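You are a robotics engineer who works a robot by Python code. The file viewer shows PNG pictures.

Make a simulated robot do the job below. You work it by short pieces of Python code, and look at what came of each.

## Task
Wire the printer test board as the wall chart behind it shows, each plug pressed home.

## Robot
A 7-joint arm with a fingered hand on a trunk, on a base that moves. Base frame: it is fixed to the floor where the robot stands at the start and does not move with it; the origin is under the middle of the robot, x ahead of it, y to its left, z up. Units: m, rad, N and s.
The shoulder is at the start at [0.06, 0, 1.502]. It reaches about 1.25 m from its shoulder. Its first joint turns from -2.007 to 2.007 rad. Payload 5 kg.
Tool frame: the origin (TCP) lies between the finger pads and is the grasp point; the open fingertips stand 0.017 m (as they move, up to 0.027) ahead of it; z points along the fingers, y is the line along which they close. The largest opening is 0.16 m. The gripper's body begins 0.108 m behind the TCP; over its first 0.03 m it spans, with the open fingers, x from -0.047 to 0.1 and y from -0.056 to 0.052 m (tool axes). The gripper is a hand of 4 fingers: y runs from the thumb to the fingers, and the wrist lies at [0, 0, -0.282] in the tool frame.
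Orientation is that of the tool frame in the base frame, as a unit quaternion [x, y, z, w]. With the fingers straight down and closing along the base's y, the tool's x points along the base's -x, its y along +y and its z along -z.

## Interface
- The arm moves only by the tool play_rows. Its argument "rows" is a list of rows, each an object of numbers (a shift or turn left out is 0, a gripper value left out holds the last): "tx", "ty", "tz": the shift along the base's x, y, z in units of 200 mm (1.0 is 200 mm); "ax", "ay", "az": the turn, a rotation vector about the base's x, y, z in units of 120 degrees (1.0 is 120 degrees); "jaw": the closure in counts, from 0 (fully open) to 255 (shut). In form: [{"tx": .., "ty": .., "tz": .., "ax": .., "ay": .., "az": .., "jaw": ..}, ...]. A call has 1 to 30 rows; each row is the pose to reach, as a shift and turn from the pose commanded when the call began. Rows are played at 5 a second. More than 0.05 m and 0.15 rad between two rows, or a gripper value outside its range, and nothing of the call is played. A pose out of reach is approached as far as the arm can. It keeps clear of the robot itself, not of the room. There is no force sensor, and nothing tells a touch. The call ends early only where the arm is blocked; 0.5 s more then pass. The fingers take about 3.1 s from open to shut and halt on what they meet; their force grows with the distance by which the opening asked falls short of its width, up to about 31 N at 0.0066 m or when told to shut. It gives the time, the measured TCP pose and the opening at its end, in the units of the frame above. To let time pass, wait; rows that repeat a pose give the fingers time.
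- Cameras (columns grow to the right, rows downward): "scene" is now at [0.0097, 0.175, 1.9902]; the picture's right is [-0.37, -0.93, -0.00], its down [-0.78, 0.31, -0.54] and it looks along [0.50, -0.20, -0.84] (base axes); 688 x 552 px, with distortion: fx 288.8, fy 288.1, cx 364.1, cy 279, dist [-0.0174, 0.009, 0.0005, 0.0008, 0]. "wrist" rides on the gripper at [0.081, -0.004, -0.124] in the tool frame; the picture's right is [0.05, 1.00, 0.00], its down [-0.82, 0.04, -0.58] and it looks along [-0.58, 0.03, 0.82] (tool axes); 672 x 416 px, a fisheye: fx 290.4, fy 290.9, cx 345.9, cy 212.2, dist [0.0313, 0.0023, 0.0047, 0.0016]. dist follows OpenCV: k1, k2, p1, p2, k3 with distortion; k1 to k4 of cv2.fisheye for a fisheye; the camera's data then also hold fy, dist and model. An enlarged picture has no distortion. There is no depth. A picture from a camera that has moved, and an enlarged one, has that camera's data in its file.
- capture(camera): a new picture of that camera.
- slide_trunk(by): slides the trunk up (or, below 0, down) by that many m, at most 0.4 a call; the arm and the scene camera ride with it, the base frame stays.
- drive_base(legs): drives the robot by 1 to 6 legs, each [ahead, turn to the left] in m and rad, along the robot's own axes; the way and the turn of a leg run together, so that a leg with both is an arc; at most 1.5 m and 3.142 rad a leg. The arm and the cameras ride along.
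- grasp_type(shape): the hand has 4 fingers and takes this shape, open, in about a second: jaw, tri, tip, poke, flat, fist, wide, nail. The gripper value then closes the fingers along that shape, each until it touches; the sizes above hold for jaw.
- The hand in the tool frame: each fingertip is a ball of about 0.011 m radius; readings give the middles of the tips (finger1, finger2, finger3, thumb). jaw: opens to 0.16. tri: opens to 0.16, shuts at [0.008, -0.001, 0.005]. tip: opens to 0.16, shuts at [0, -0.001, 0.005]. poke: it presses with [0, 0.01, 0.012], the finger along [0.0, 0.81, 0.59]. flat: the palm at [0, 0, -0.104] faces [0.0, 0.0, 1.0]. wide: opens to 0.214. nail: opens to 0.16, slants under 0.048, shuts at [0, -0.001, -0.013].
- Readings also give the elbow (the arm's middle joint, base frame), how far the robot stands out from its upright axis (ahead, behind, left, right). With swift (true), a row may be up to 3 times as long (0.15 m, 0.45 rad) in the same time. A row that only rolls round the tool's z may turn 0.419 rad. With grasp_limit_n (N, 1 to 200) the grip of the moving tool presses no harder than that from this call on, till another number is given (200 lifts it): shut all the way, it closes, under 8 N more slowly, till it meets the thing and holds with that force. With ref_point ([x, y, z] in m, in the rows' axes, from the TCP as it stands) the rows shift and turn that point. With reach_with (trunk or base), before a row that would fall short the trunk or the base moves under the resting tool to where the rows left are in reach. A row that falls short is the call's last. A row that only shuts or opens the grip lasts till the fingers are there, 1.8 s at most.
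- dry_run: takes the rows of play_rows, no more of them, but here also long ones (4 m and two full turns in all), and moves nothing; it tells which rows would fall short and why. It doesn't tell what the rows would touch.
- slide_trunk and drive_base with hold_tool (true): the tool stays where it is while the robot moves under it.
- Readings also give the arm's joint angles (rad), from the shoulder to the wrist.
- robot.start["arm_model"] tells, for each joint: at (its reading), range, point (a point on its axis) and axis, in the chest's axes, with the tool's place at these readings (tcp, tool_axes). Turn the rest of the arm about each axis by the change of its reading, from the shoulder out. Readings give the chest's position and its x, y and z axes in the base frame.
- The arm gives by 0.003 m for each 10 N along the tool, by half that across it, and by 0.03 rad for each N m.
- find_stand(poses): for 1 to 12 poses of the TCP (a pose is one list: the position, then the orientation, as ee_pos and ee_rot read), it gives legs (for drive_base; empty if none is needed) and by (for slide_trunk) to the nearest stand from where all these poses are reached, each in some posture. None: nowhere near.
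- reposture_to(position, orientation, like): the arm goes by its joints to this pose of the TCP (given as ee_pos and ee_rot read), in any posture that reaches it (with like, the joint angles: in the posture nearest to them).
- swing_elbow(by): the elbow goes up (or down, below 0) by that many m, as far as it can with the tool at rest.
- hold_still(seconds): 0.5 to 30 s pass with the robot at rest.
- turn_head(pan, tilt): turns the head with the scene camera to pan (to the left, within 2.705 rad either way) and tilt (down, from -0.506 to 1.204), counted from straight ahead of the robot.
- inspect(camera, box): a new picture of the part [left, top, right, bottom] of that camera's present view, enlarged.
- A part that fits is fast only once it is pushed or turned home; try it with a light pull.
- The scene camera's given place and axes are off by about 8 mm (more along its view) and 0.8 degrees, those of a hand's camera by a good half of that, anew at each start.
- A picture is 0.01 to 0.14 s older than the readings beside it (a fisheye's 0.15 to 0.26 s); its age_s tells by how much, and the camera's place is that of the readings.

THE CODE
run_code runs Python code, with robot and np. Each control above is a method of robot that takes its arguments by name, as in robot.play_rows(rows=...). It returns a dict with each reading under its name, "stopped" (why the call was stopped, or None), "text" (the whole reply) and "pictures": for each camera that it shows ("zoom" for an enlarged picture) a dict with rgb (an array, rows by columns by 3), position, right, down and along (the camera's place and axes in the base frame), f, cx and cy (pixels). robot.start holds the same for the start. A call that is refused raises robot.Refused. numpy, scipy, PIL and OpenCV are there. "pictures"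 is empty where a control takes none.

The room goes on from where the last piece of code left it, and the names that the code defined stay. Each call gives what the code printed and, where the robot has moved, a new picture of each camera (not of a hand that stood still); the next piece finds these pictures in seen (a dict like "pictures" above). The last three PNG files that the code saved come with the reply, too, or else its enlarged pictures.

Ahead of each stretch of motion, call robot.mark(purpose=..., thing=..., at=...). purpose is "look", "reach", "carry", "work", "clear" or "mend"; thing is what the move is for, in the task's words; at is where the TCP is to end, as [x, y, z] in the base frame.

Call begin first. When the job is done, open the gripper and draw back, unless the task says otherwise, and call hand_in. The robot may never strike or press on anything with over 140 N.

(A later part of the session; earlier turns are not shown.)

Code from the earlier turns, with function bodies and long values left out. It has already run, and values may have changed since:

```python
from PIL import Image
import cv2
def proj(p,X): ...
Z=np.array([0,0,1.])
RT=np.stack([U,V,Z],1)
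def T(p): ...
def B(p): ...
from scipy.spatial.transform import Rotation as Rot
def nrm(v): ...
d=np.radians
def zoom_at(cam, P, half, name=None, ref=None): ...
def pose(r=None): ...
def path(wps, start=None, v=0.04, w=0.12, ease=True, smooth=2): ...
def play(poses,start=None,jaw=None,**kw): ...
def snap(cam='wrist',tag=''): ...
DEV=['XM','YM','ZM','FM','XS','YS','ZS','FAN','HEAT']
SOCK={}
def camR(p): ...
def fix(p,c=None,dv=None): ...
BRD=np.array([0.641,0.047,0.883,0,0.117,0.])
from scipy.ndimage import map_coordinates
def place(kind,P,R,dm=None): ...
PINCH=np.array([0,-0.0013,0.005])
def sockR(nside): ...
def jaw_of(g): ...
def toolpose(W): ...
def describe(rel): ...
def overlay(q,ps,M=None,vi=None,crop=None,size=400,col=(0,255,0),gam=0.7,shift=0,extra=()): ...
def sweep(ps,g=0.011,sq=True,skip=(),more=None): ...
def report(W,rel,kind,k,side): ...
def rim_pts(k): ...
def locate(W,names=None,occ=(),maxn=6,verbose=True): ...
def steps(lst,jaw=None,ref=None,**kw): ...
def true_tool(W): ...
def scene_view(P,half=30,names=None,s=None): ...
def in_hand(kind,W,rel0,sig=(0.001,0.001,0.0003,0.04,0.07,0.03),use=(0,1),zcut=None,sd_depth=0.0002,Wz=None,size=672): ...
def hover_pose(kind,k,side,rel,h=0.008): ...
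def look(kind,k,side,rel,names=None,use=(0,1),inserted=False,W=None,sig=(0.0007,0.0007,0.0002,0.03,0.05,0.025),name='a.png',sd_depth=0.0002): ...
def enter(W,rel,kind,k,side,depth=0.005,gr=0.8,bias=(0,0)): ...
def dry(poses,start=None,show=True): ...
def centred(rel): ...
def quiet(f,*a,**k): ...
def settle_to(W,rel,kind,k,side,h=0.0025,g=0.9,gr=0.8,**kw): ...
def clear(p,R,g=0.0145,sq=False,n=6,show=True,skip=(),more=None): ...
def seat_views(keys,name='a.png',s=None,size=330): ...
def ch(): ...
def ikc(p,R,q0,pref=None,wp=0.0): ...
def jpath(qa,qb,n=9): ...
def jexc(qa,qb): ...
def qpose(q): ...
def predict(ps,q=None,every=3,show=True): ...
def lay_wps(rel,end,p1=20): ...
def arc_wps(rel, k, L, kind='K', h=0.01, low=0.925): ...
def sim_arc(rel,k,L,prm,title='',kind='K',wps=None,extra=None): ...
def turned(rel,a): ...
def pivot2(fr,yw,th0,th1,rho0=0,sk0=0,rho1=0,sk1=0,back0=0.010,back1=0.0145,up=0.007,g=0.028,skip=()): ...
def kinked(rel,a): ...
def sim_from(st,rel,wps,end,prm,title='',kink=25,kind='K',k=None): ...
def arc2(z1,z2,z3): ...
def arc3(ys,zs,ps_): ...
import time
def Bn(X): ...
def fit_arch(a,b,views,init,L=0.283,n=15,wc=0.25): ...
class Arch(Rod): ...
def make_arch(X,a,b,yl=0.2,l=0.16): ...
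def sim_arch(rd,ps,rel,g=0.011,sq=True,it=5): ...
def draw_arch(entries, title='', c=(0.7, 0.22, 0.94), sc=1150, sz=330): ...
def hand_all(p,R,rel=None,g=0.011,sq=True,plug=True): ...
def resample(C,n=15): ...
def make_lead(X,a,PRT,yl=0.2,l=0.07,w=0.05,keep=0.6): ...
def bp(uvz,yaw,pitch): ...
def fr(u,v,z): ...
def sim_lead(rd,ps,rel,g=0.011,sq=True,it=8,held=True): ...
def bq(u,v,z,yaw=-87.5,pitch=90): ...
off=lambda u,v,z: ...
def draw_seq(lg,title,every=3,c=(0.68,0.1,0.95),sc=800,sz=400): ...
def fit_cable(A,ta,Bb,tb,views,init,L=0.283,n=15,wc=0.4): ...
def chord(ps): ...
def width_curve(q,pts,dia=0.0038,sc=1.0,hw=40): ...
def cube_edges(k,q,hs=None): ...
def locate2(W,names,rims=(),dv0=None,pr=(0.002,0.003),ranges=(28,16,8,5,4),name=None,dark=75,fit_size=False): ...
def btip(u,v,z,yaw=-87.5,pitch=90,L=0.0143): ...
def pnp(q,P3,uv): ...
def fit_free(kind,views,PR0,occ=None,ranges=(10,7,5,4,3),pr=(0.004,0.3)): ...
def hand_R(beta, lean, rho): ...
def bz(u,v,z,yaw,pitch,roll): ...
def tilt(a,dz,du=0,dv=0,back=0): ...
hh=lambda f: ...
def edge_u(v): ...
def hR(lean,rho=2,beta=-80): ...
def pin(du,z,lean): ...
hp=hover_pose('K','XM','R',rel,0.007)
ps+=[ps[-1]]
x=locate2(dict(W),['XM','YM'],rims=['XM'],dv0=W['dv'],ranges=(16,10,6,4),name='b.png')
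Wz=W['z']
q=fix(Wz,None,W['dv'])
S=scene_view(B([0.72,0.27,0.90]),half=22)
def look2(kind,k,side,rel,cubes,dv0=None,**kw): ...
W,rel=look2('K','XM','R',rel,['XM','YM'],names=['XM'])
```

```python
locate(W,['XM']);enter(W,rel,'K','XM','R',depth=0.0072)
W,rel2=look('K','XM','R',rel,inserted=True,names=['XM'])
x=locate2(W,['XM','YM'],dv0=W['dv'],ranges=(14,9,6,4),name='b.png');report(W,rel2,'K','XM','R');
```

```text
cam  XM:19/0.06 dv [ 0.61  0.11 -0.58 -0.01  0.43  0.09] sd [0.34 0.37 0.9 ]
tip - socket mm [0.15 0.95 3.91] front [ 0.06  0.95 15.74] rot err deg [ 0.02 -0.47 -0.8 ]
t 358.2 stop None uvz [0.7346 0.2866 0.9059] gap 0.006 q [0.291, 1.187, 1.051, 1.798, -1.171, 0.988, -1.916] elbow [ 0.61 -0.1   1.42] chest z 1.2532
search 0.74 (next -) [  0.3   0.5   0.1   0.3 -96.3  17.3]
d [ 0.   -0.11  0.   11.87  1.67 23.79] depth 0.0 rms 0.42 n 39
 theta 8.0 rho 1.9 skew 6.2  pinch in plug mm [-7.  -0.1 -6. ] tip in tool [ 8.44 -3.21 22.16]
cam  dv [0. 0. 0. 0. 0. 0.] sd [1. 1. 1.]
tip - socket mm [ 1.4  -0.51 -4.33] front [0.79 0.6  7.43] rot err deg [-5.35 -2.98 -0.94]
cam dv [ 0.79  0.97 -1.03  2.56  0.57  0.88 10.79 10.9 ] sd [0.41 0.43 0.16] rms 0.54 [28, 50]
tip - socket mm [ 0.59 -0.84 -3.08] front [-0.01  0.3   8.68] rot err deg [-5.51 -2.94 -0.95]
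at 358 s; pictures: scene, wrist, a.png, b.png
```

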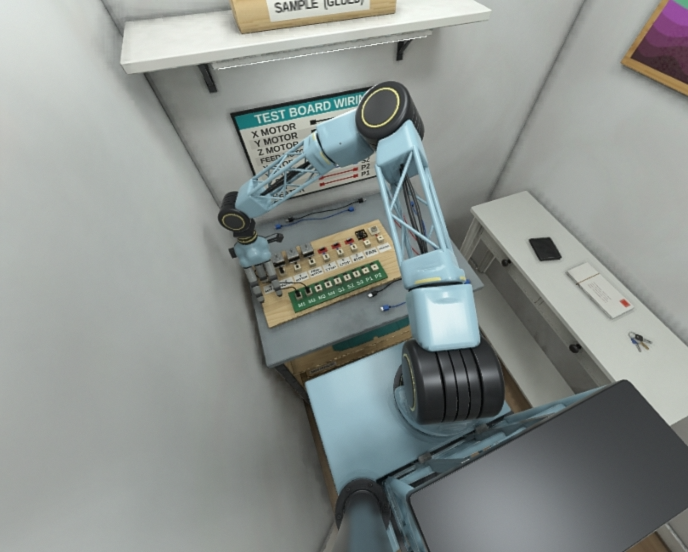

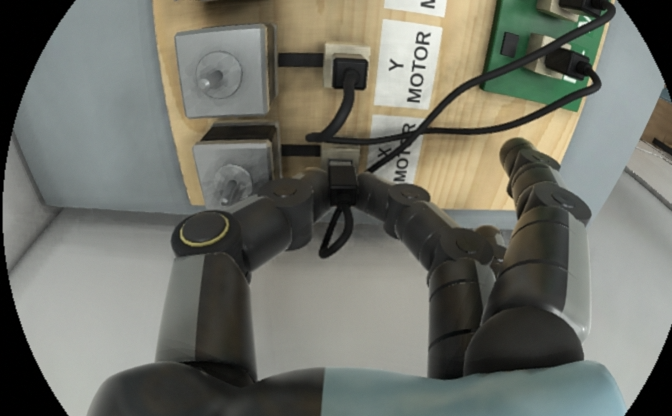

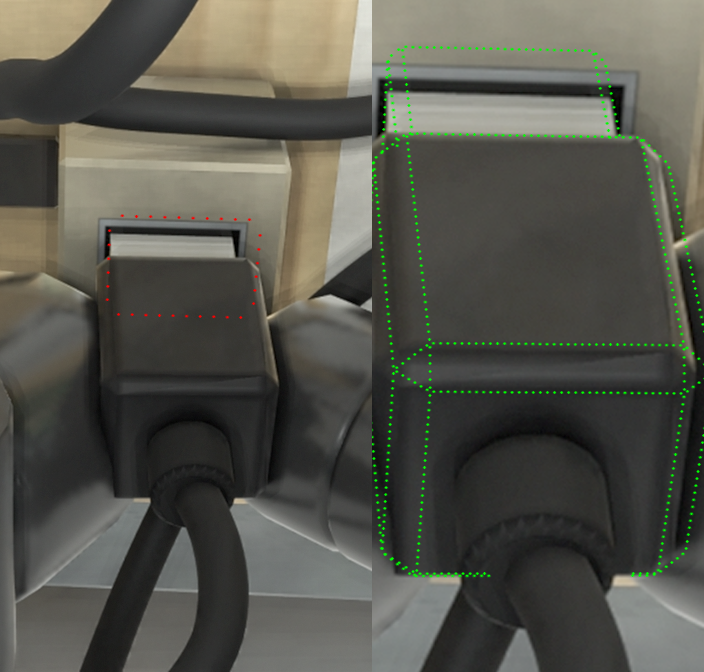

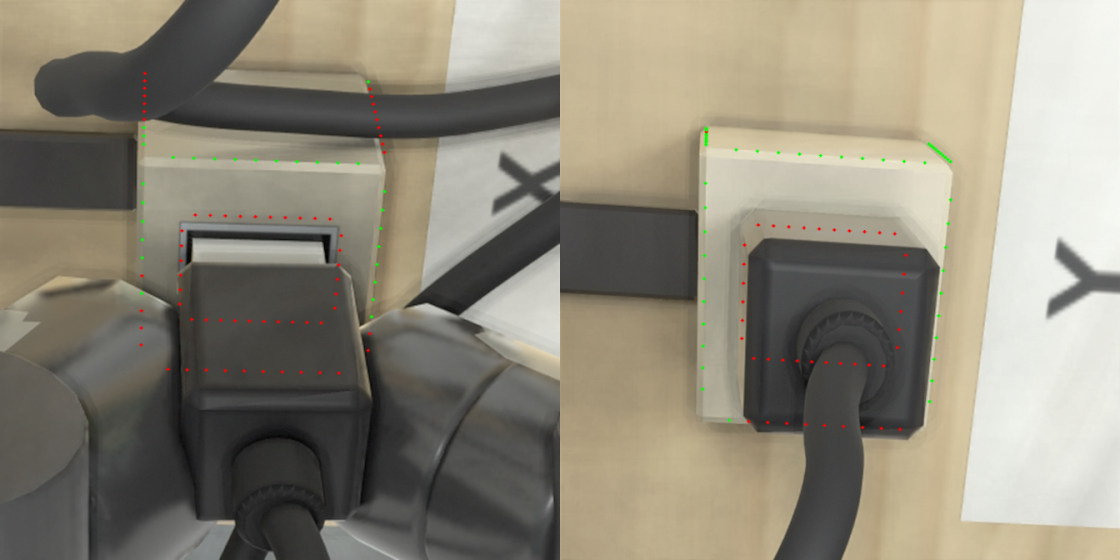

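```python
W['dv']=x[:6]*0.6;st=true_tool(W);c=T(st[0]+st[1]@PINCH)-SOCK['XM'];print('pinch rel socket',np.round(c*1000,1))
dz=0.0205-c[2];du=-c[0]-0.0003;dv_=-c[1]+0.0012
j=jaw_of(0.021)
# offsets count from the commanded pose, which lies 2.5 mm under the hand
steps([(0.0004,-0.001,-0.001,255),(0.0005,-0.0013,-0.002,255),(0.0005,-0.0013,-0.002,255),(0.0005,-0.0013,0.001,j),(du*0.6,dv_*0.5,0.0025+dz*0.5,j),(du,dv_,0.0025+dz,j),(du,dv_,0.0025+dz,j)],grasp_limit_n=14)
W=snap();locate(W,['XM']);st=true_tool(W);print('pinch rel socket',np.round((T(st[0]+st[1]@PINCH)-SOCK['XM'])*1000,1))
Wz=zoom_at('wrist',B(SOCK['XM'])+Z*0.012,56,None,W);q=fix(Wz,None,W['dv'])
PRx=fit_free('K',[q],(B(SOCK['XM'])+Z*0.007,sockR('R')),ranges=(24,16,10,6,4,3),pr=(0.0015,0.1));print(np.round((T(PRx[0])-SOCK['XM'])*1000,1))
Image.fromarray(np.hstack([Wz['rgb'],overlay(q,place('K',*PRx),size=672,crop=250)])).save('a.png')
```

```text
pinch rel socket [-0.3  7.  14.5]
t 360.0 stop None uvz [0.7351 0.2814 0.911 ] gap 0.0213 q [0.304, 1.176, 1.056, 1.806, -1.164, 0.986, -1.923] elbow [ 0.61 -0.1   1.43] chest z 1.2531
cam  XM:17/0.01 dv [-0.35  0.62 -0.17 -0.4  -0.27 -0.  ] sd [0.34 0.36 0.95]
pinch rel socket [-0.7  0.7 19.9]
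front [0.7371 0.2784 0.9009] axis [-0.03  0.12 -0.99] y [ 1.    0.06 -0.03] z [ 0.05 -0.99 -0.12] sd [0.03 0.11 0.17] rms 0.80 low 0.8886
[ 0.8 -2.4 13.5]
at 360 s; pictures: scene, wrist, a.png
```

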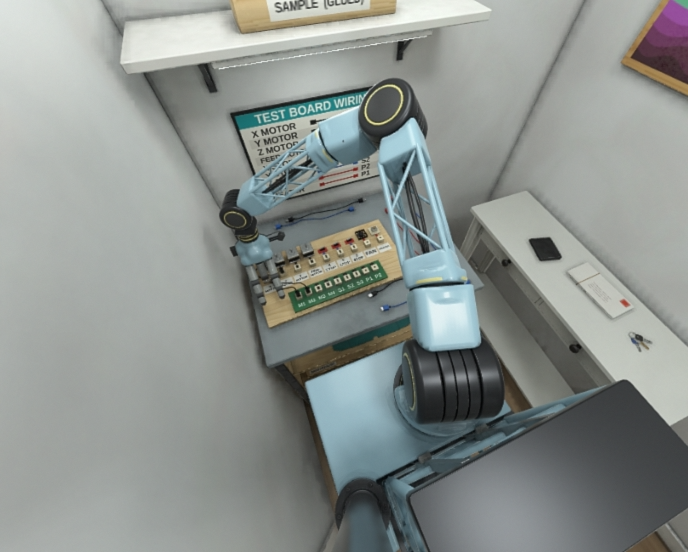

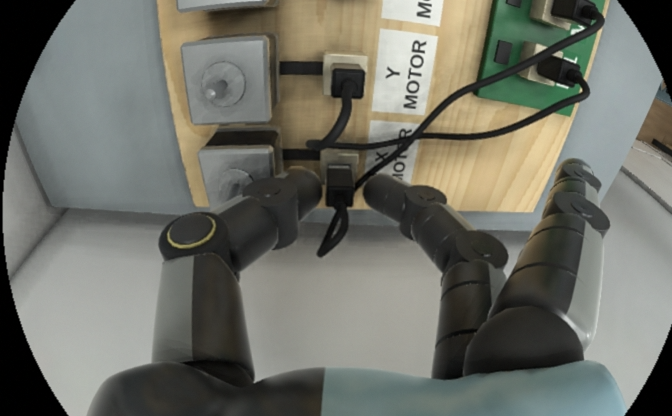

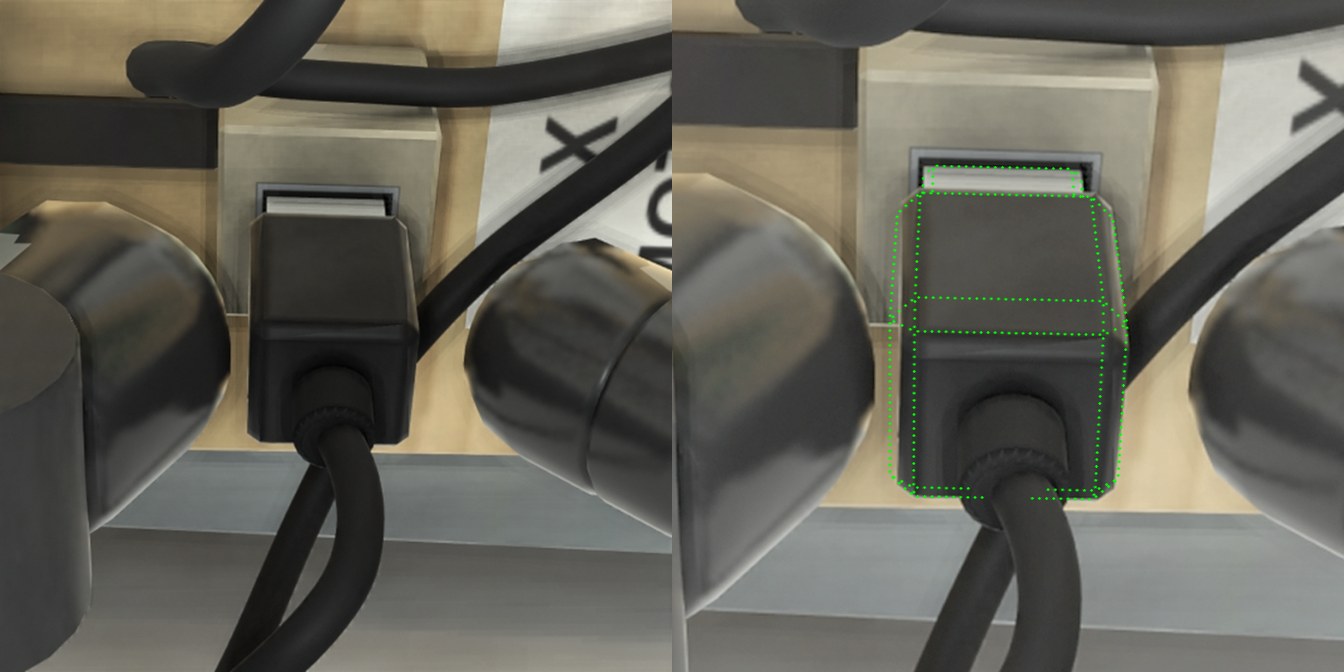

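```python
steps([(0.0003,-0.0003,0.001,jaw_of(0.019)),(0.0003,-0.0003,0.001,255),(0.0003,-0.0003,0.001,255)],grasp_limit_n=18)
W=snap();P,R=toolpose(W);PRx=(B(SOCK['XM'])+Z*0.007,sockR('R'));rel0=centred((R.T@(PRx[0]-P),R.T@PRx[1]))
W,rel=look('K','XM','R',rel0,inserted=True,names=['XM'],W=W,sig=(0.001,0.0007,0.0005,0.03,0.06,0.03))
x=locate2(W,['XM','YM'],dv0=W['dv'],ranges=(14,9,6,4),name='b.png');report(W,rel,'K','XM','R');
```

```text
t 361.3 stop None uvz [0.735  0.281  0.9127] gap 0.0121 q [0.305, 1.175, 1.054, 1.808, -1.164, 0.986, -1.923] elbow [ 0.61 -0.1   1.43] chest z 1.2531
search 0.59 (next -) [ -0.4   1.7  -0.2 -22.3 -72.7  10.2]
d [ 0.02  0.03 -0.02 15.41 -1.6  14.8 ] depth -0.02 rms 0.55 n 83
 theta 6.8 rho 0.3 skew 4.9  pinch in plug mm [-13.1   0.8   0.8] tip in tool [ 2.11 -2.63 29.28]
cam  dv [0. 0. 0. 0. 0. 0.] sd [1. 1. 1.]
tip - socket mm [ 0.62 -1.83 -4.53] front [ 0.28 -0.97  7.27] rot err deg [-4.19 -1.61  0.43]
cam dv [-0.26  1.16 -3.56  0.05  1.21 -1.72 10.8  10.9 ] sd [0.45 0.45 0.21] rms 0.50 [23, 30]
tip - socket mm [ 1.04 -3.09 -1.02] front [ 0.7  -2.23 10.77] rot err deg [-4.18 -1.62  0.55]
at 361 s; pictures: scene, wrist, a.png, b.png
```

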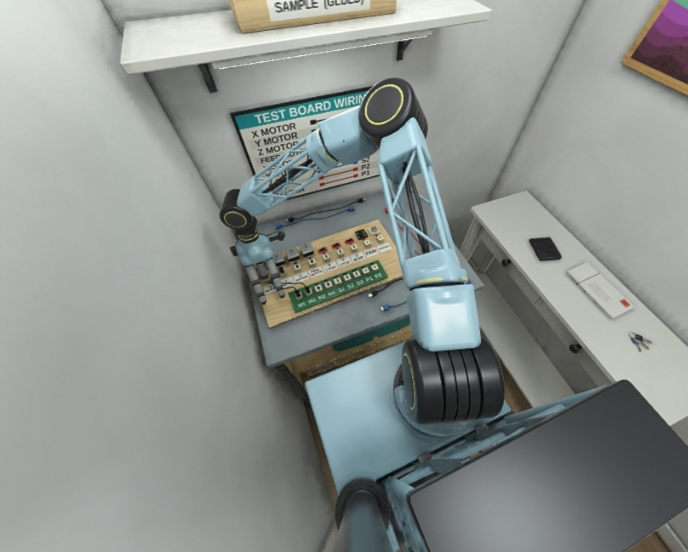

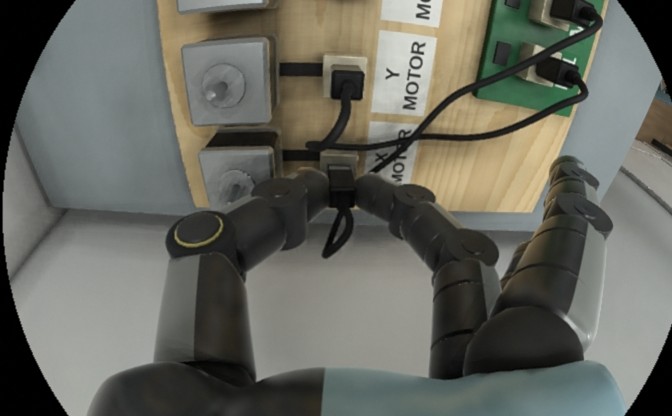

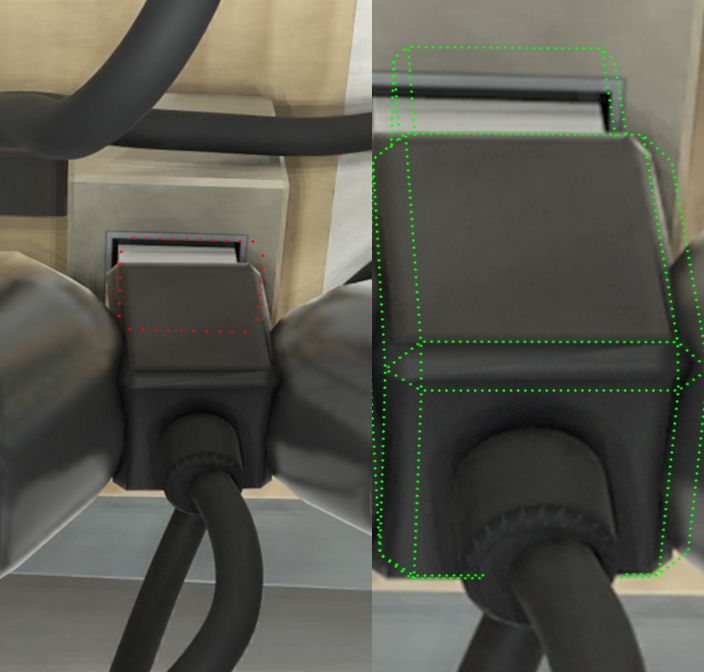

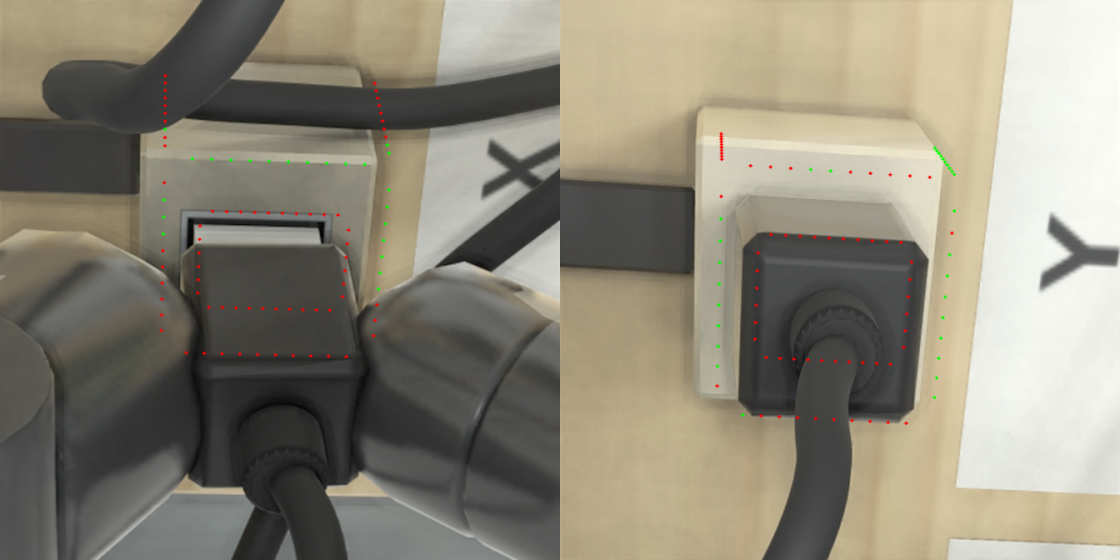

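```python
robot.mark(purpose='work',thing='press the X MOTOR plug home',at=list(pose()[0]-Z*0.0073))
z0=T(pose()[0])[2];rem=0.0073
steps([(0.0006,-0.0004,z) for z in(-rem*0.4,-rem*0.8,-rem-0.002,-rem-0.0052,-rem-0.0052,-rem-0.0015,-rem+0.002,-rem+0.002)],jaw=255,grasp_limit_n=26);print('went down',z0-T(pose()[0])[2])
W=snap();Wz=zoom_at('wrist',B(SOCK['XM'])+Z*0.008,50,None,W);Image.fromarray((255*(Wz['rgb']/255.)**0.7).astype(np.uint8)).save('a.png')
```

```text
t 363.6 stop None uvz [0.7358 0.2812 0.9064] gap 0.0117 q [0.307, 1.185, 1.059, 1.806, -1.173, 0.991, -1.922] elbow [ 0.61 -0.11  1.42] chest z 1.2528
went down 0.006299999999999972
at 364 s; pictures: scene, wrist, a.png
```

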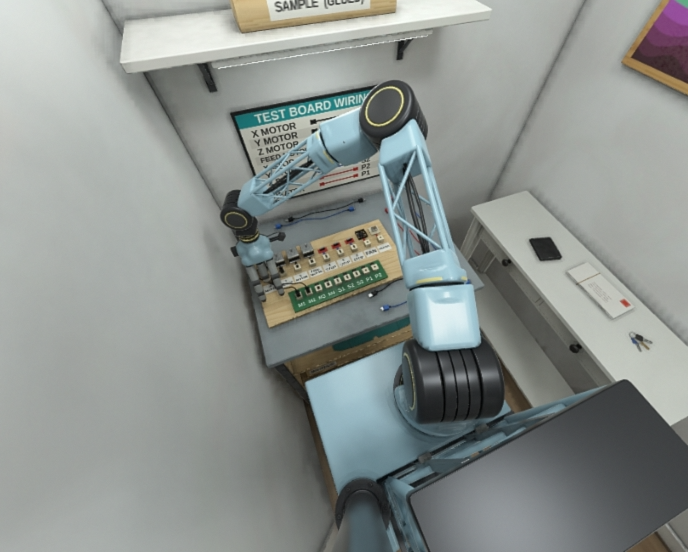

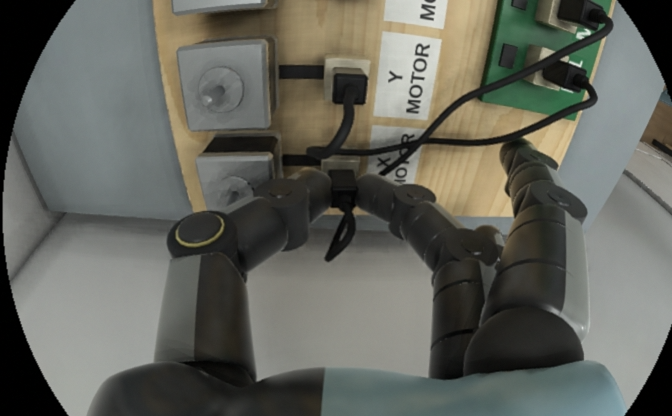

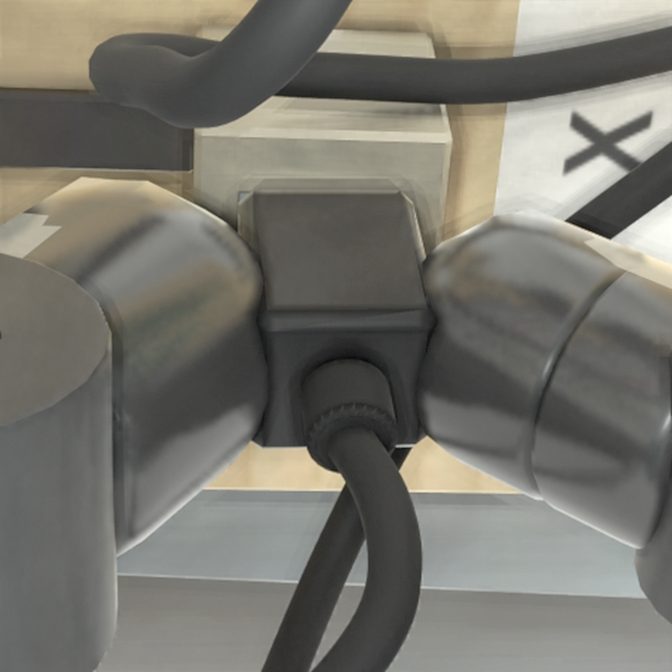

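```python
def locate3(W,names,rims=(),rng=0.003,name=None,half=44):
    q0=fix(W);zs={k:zoom_at('wrist',B(SOCK[k])-Z*0.004,half,None,W) for k in names};G={};PD={}
    for k,z in zs.items():
        im=np.sqrt(cv2.GaussianBlur(z['rgb'].astype(np.float32),(0,0),1.3)+8);lum=z['rgb'].mean(2).astype(np.float32)
        G[k]=(cv2.Sobel(im,cv2.CV_32F,1,0),cv2.Sobel(im,cv2.CV_32F,0,1),cv2.erode(lum,np.ones((9,9)))>70)
        P=[];D=[];yb=BRD[3];ub=np.array([np.cos(yb),np.sin(yb),0]);vb=np.cross(Z,ub);c=SOCK[k];cam=T(q0['position']);zb=(0.8666 if k in DEV else 0.8716)-c[2];h=0.011;ch=CH
        for a,b in((ub,vb),(vb,ub)):
            for s in(1,-1):
                E=[(c+a*s*(h-ch)-b*h,c+a*s*(h-ch)+b*h)]
                if (cam-c)@nrm(a*s+Z)>h*0.7: E.append((c+a*s*h-b*h-Z*ch,c+a*s*h+b*h-Z*ch))
                if (cam-c)@a*s>h+0.004: E+=[(c+a*s*h+b*t*(h-ch)-Z*ch,c+a*s*h+b*t*(h-ch)+Z*zb) for t in(1,-1)]
                for e0,e1 in E:
                    for t in np.linspace(0.12,0.88,12): P.append(e0*(1-t)+e1*t);D.append(nrm(e1-e0))
        P,D=Bn(P),Bn(D);isr=np.zeros(len(P),bool)
        if k in rims: a,b=rim_pts(k);P=np.r_[P,a];D=np.r_[D,np.cross(Z,b)];isr=np.r_[isr,np.ones(len(a),bool)]
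        PD[k]=(P,D,isr)
    def sc(x,pr=True):
        t=0
        for k in names:
            P,D,isr=PD[k];q=fix(zs[k],None,x);c=proj(q,P);e=proj(q,P+D*0.001)-c;e/=np.linalg.norm(e,axis=1)[:,None];co=[c[:,1],c[:,0]]
            g=np.sqrt(sum((map_coordinates(G[k][0][...,ch],co,order=1)*e[:,1]-map_coordinates(G[k][1][...,ch],co,order=1)*e[:,0])**2 for ch in range(3)))
            t+=(np.minimum(g,1.5)*((map_coordinates(G[k][2].astype(np.float32),co,order=0)>0)|isr)).sum()
        return t-(0.5*((x[:3]/0.002)**2).sum()+0.5*((x[3:]/0.002)**2).sum())*2
    Rc=camR(q0);gr=[np.r_[Rc.T@B([a,b,c]),0,0,0] for a in np.arange(-rng,rng+1e-6,0.0004) for b in np.arange(-rng,rng+1e-6,0.0004) for c in np.arange(-0.002,0.0021,0.001)]
    s0=np.array([sc(x) for x in gr]);from scipy.optimize import minimize;out=[]
    for i in np.argsort(-s0)[:5]:
        r=minimize(lambda y:-sc(y*0.001),gr[i]*1000,method='Nelder-Mead',options=dict(initial_simplex=gr[i]*1000+np.r_[np.zeros((1,6)),np.diag([.3,.3,.6,1,1,2])],xatol=0.02,fatol=0.05));out.append((-r.fun,r.x*0.001))
    out.sort(key=lambda a:-a[0]);W['dv']=out[0][1];print('cam3',np.round(W['dv']*1000,2),[round(o[0]) for o in out])
    if name:
        ims=[]
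        for k in names:
            im=(255*(zs[k]['rgb']/255.)**0.7).astype(np.uint8)
            for pt in proj(fix(zs[k],None,W['dv']),PD[k][0]): cv2.circle(im,tuple((pt*16).astype(int).tolist()),18,(255,0,0),-1,cv2.LINE_AA,4)
            ims.append(im)
        Image.fromarray(np.hstack(ims)).save(name)
CH=0.0008;t0=time.time();locate3(W,['XM','YM'],name='b.png');print(time.time()-t0)
rel2,im=in_hand('K',W,rel,sig=(0.0007,0.0007,0.0002,0.03,0.05,0.025),use=(0,));report(W,rel2,'K','XM','R');Image.fromarray(im).save('a.png')
```

```text
cam3 [-0.41  1.13 -0.37  0.04  0.99 -0.02] [142, 132, 125, 121, 117]
8.753591060638428
search 0.67 (next -) [-0.2  0.5  0.   9.6 27.3 28.4]
d [ 0.01 -0.01  0.07  6.19 -1.34  3.56] depth 0.05 rms 0.48 n 78
 theta 5.4 rho 1.1 skew 6.8  pinch in plug mm [-13.1   1.3   0.9] tip in tool [ 1.4  -2.91 29.32]
tip - socket mm [ 0.39 -0.53 -8.52] front [-0.29  0.    3.28] rot err deg [-2.58 -3.33 -0.32]
at 364 s; pictures: b.png, a.png
```

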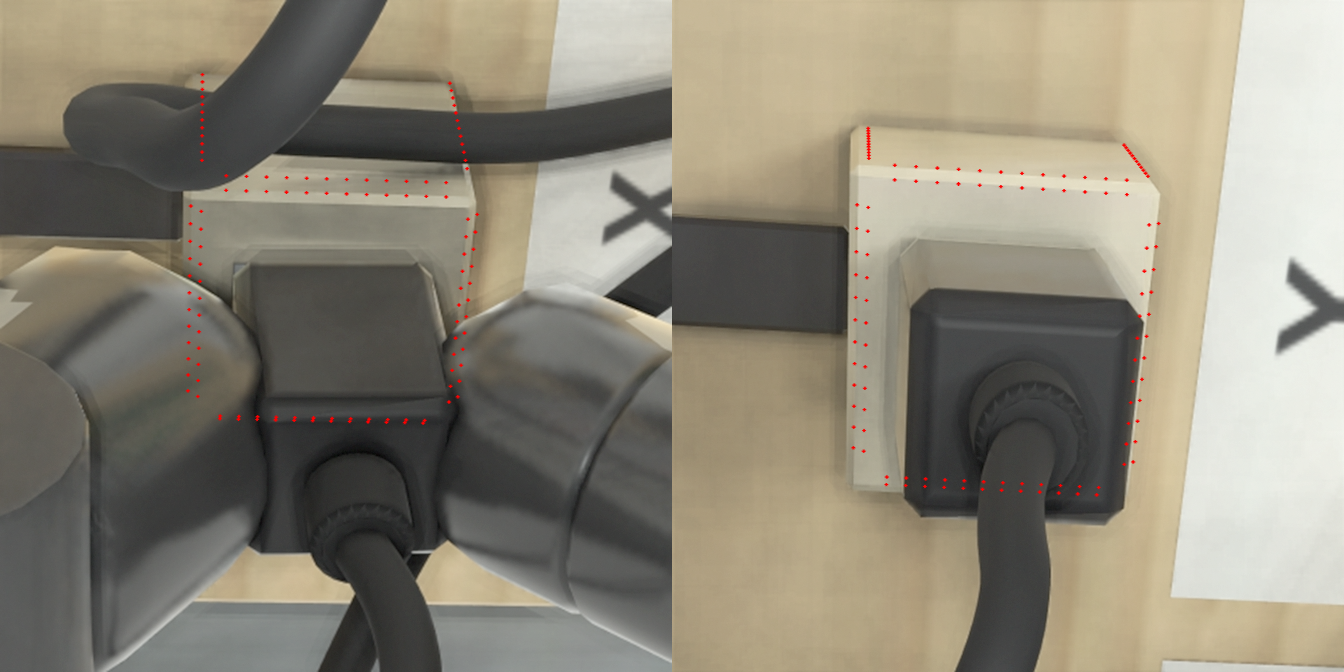

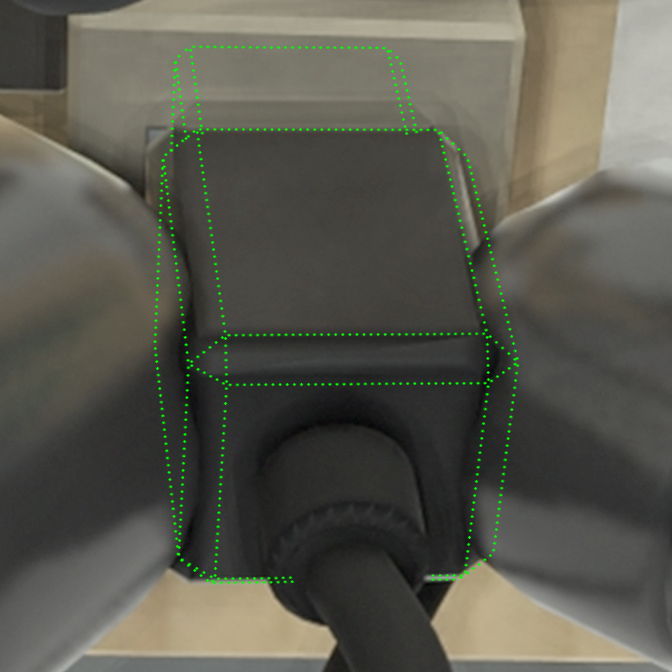

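```python
z0=T(pose()[0])[2];rem=0.004
steps([(0.001,-0.0007,-0.001),(0.0013,-0.0008,-rem),(0.0013,-0.0008,-rem-0.003),(0.0013,-0.0008,-rem-0.006),(0.0013,-0.0008,-rem-0.006)],jaw=255,grasp_limit_n=26);print('went down',z0-T(pose()[0])[2])
Wp=snap();Wz1=zoom_at('wrist',B(SOCK['XM'])+Z*0.008,44,None,Wp)
steps([(0,0,0.004),(0,0,0.0078),(0,0,0.0078)],jaw=255);print('under pull',z0-T(pose()[0])[2])
W=snap();Wz=zoom_at('wrist',B(SOCK['XM'])+Z*0.008,44,None,W);Image.fromarray((255*(np.hstack([Wz1['rgb'],Wz['rgb']])/255.)**0.7).astype(np.uint8)).save('a.png')
```

```text
t 364.9 stop None uvz [0.7361 0.281  0.9047] gap 0.0118 q [0.307, 1.187, 1.054, 1.805, -1.175, 0.984, -1.923] elbow [ 0.61 -0.11  1.42] chest z 1.2536
went down 0.0017000000000000348
t 365.7 stop None uvz [0.7371 0.2807 0.9068] gap 0.0114 q [0.307, 1.185, 1.054, 1.803, -1.169, 0.988, -1.929] elbow [ 0.61 -0.1   1.42] chest z 1.2536
under pull -0.00040000000000006697
at 366 s; pictures: scene, wrist, a.png
```

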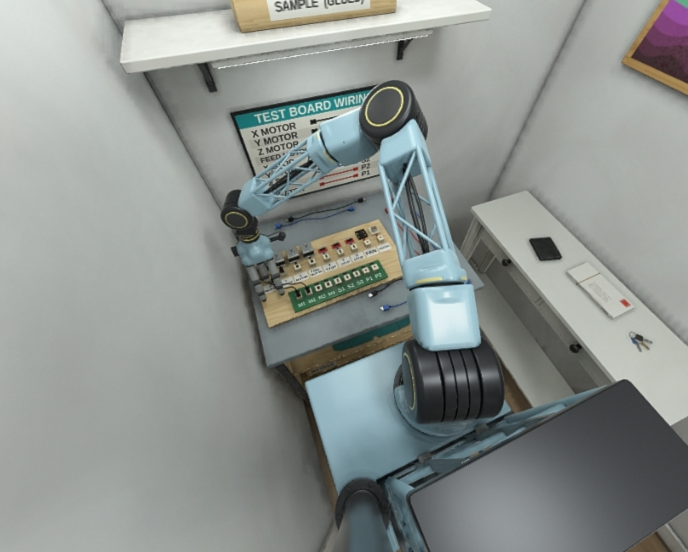

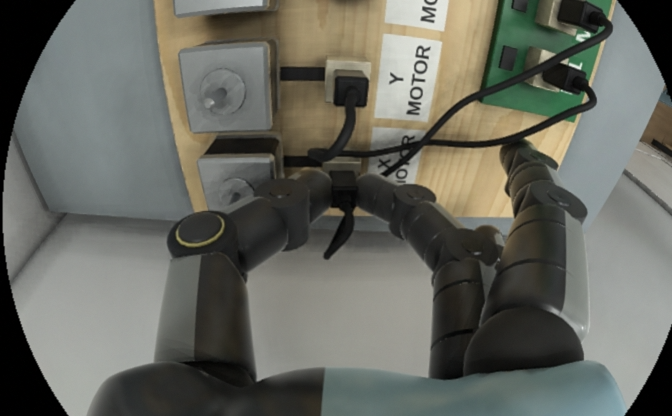

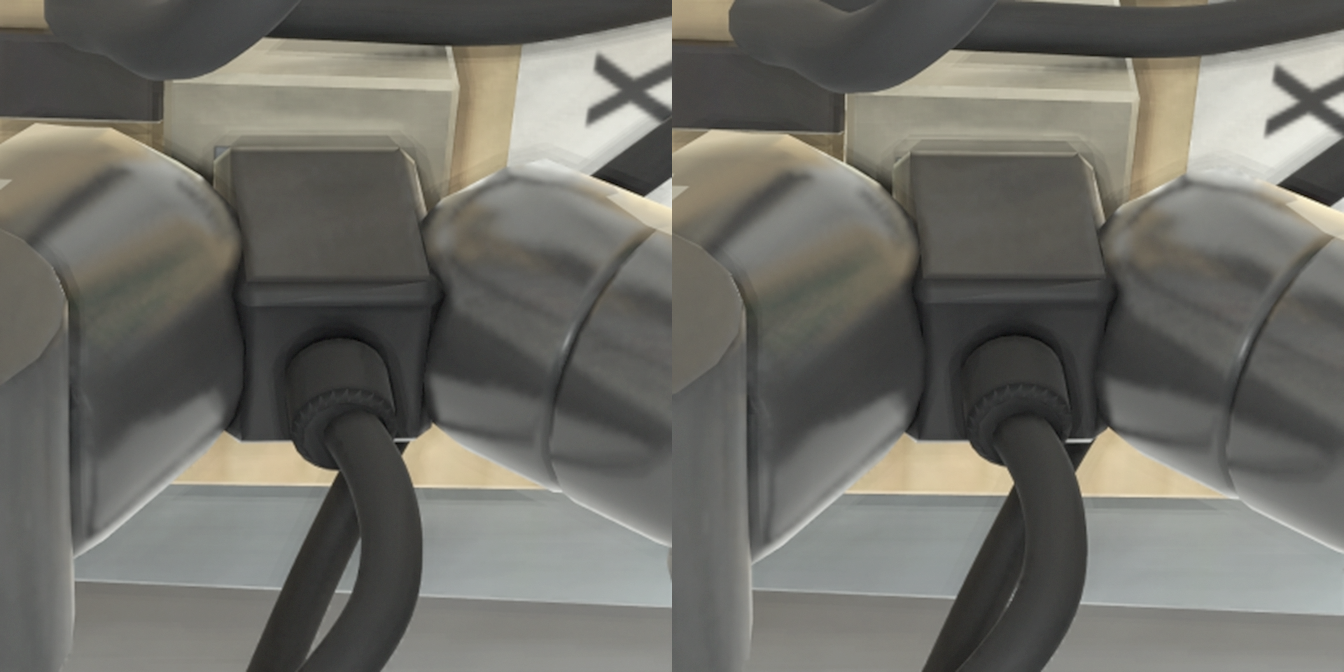

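```python
W['dv']=np.array([-0.41,1.13,-0.37,0,1,0])/1000;st=true_tool(W);print(np.round(RT.T@st[1],3),np.round((T(st[0]+st[1]@PINCH)-SOCK['XM'])*1000,1));clear(*st,0.0115,True,n=8)
ft=np.array(W['rd']['fingertips']);print(ft,np.round(T(st[0]+ft@st[1].T),4))
Wz=zoom_at('wrist',B([0.78,0.283,0.905]),75,None,W);im1=(255*(Wz['rgb']/255.)**0.7).astype(np.uint8)
Wz=zoom_at('wrist',B([0.64,0.26,0.89]),75,None,W);im2=(255*(Wz['rgb']/255.)**0.7).astype(np.uint8);Image.fromarray(np.hstack([im1,im2])).save('a.png')
S=scene_view(B([0.70,0.28,0.91]),half=28);Image.fromarray(S['rgb']).save('b.png')
```

```text
[[ 0.042 -0.997 -0.065]
 [-0.998 -0.045  0.041]
 [-0.043  0.064 -0.997]] [ 0.8 -1.4 15.2]
   [(2.8, 'thd', 'motXM'), (4.0, 'thtip', 'XM'), (4.2, 'thm', 'shaftXM'), (5.8, 'f2tip', 'XM'), (22.0, 'thdip', 'motYM'), (22.9, 'thtip', 'board'), (25.4, 'f2tip', 'board'), (30.1, 'f1tip', 'pcb')]
[[ 0.0304  0.0948  0.0048]
 [ 0.      0.0154  0.0056]
 [-0.029   0.095   0.0043]
 [-0.0008 -0.0171  0.0025]] [[0.6426 0.2447 0.9075]
 [0.7204 0.2786 0.903 ]
 [0.6399 0.3039 0.9106]
 [0.753  0.2808 0.9041]]
scene ['ZM', 'FM', 'XS', 'YS', 'ZS', 'FAN', 'HEAT', 'M3', 'M4', 'S1', 'S2', 'S3', 'P1', 'P2'] [-0.02 -0.06 -0.07  0.07  0.17  0.03]
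at 366 s; pictures: a.png, b.png
```

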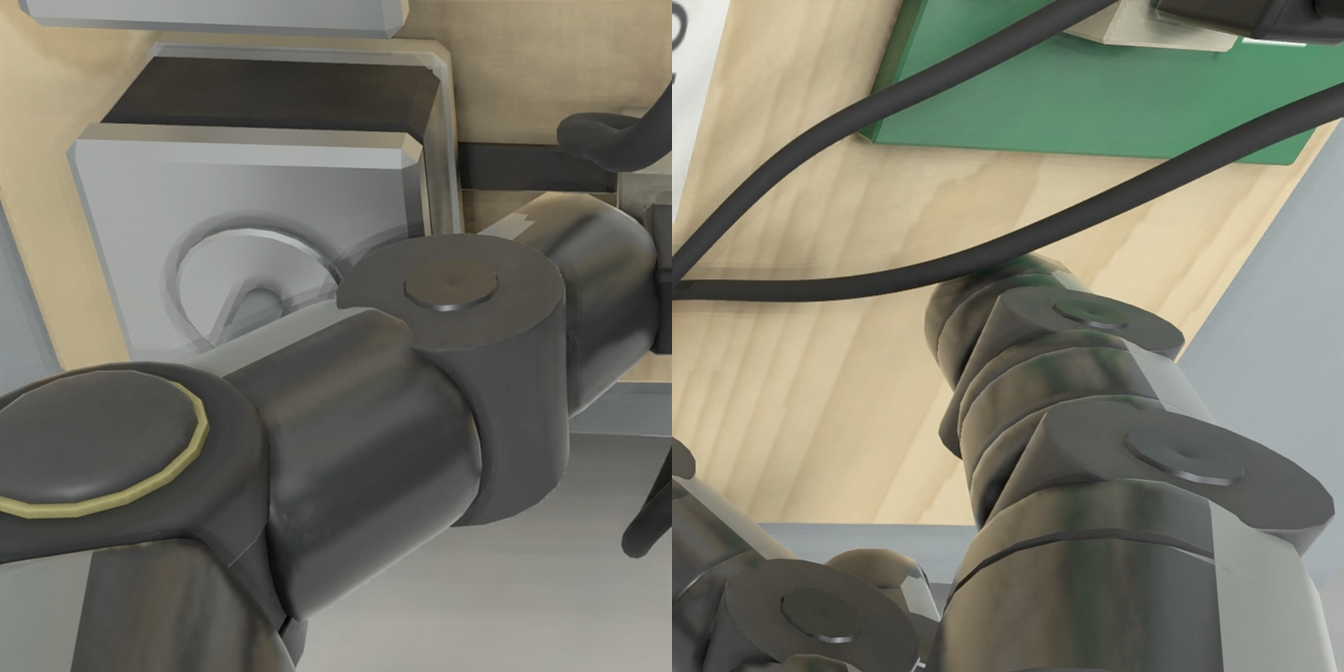

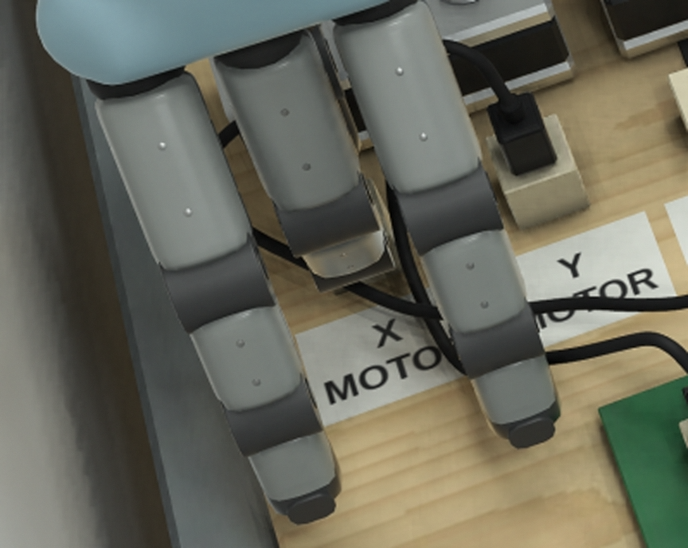

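```python
p0,R0=pose();j=jaw_of(0.019);ry=d(-6)
Rn_=Rot.from_rotvec(B([0,ry,0])).as_matrix()@st[1];c=st[0]+st[1]@PINCH+B([-0.0008,0.0005,0.004]);clear(c-Rn_@PINCH-Z*0.0035,Rn_,0.0115,True,n=5)
robot.mark(purpose='mend',thing='regrip the X MOTOR plug higher, clear of the motor',at=list(c))
up=0.0052
steps([(0,0,0.001,0,0,0,j),(-0.0005,0.0003,up*0.7,0,ry*0.6,0,j),(-0.0008,0.0005,up,0,ry,0,j),(-0.0008,0.0005,up,0,ry,0,j),(-0.0008,0.0005,up,0,ry,0,255),(-0.0008,0.0005,up,0,ry,0,255)],ref=R0@PINCH,grasp_limit_n=18)
z0=T(pose()[0])[2];rem=0.0033
robot.mark(purpose='work',thing='press the X MOTOR plug home',at=list(pose()[0]-Z*rem))
steps([(0,0,z) for z in(-rem*0.7,-rem-0.002,-rem-0.005,-rem-0.005,-rem-0.0015,-rem+0.002,-rem+0.002)],jaw=255,grasp_limit_n=26);print('went down',z0-T(pose()[0])[2])
W=snap();Wz=zoom_at('wrist',B(SOCK['XM'])+Z*0.008,44,None,W);Image.fromarray((255*(Wz['rgb']/255.)**0.7).astype(np.uint8)).save('a.png')
```

```text
[(4.8, 'f2tip', 'XM'), (5.8, 'thtip', 'XM'), (6.1, 'thtip', 'motXM'), (10.1, 'thm', 'shaftXM'), (21.1, 'f1tip', 'board')]
t 368.4 stop None uvz [0.7345 0.2798 0.9129] gap 0.0124 q [0.302, 1.124, 1.026, 1.883, -1.272, 0.902, -1.813] elbow [ 0.6  -0.1   1.45] chest z 1.2539
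t 369.9 stop None uvz [0.7356 0.281  0.9105] gap 0.0126 q [0.3, 1.131, 1.03, 1.878, -1.274, 0.911, -1.813] elbow [ 0.6  -0.1   1.44] chest z 1.2527
went down 0.0024000000000000687
at 370 s; pictures: scene, wrist, a.png
```

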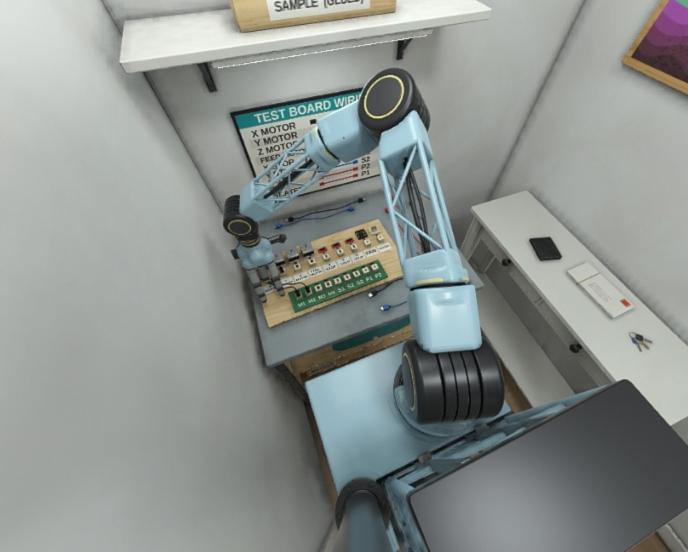

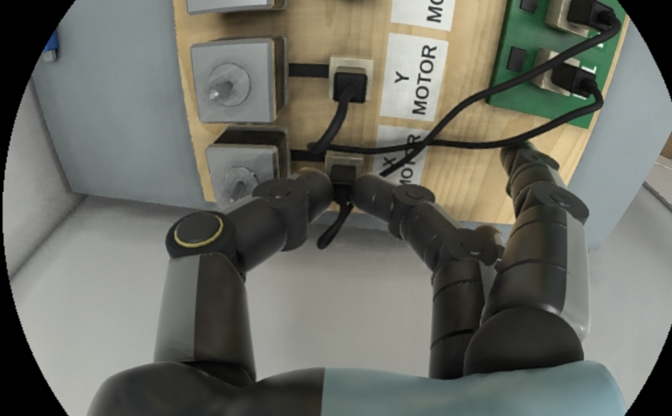

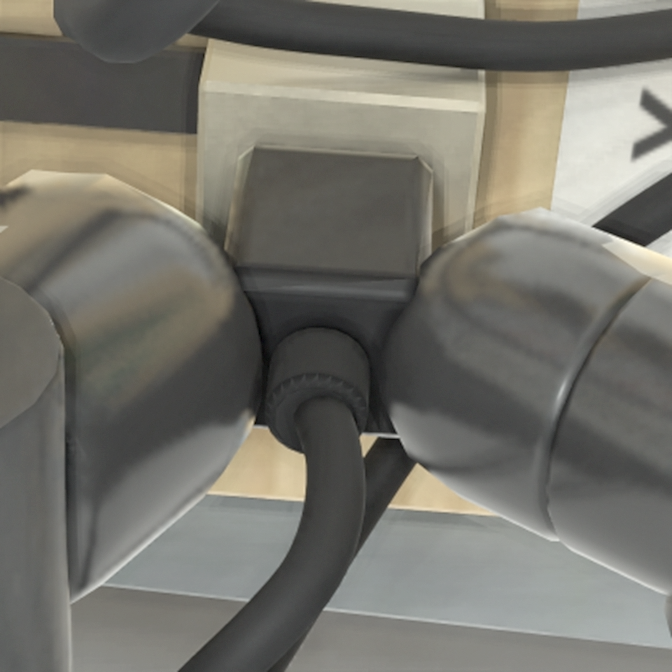

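```python
CH=0.0009;locate3(W,['XM','YM'],name='b.png')
ims=[]
for k in('XM','YM'):
    z=zoom_at('wrist',B(SOCK[k])+Z*0.008,40,None,W);qq=fix(z,None,W['dv']);ims.append(overlay(qq,place('K',B(SOCK[k]),sockR('R'))[:1],size=672,crop=230,gam=0.6))
Image.fromarray(np.hstack(ims)).save('a.png');st=true_tool(W);print(np.round((T(st[0]+st[1]@PINCH)-SOCK['XM'])*1000,1))
```

```text
cam3 [-0.38  1.02  2.46  0.88 -1.47  0.53] [151, 147, 147, 144, 129]
[ 0.1  0.9 16.7]
at 370 s; pictures: b.png, a.png
```

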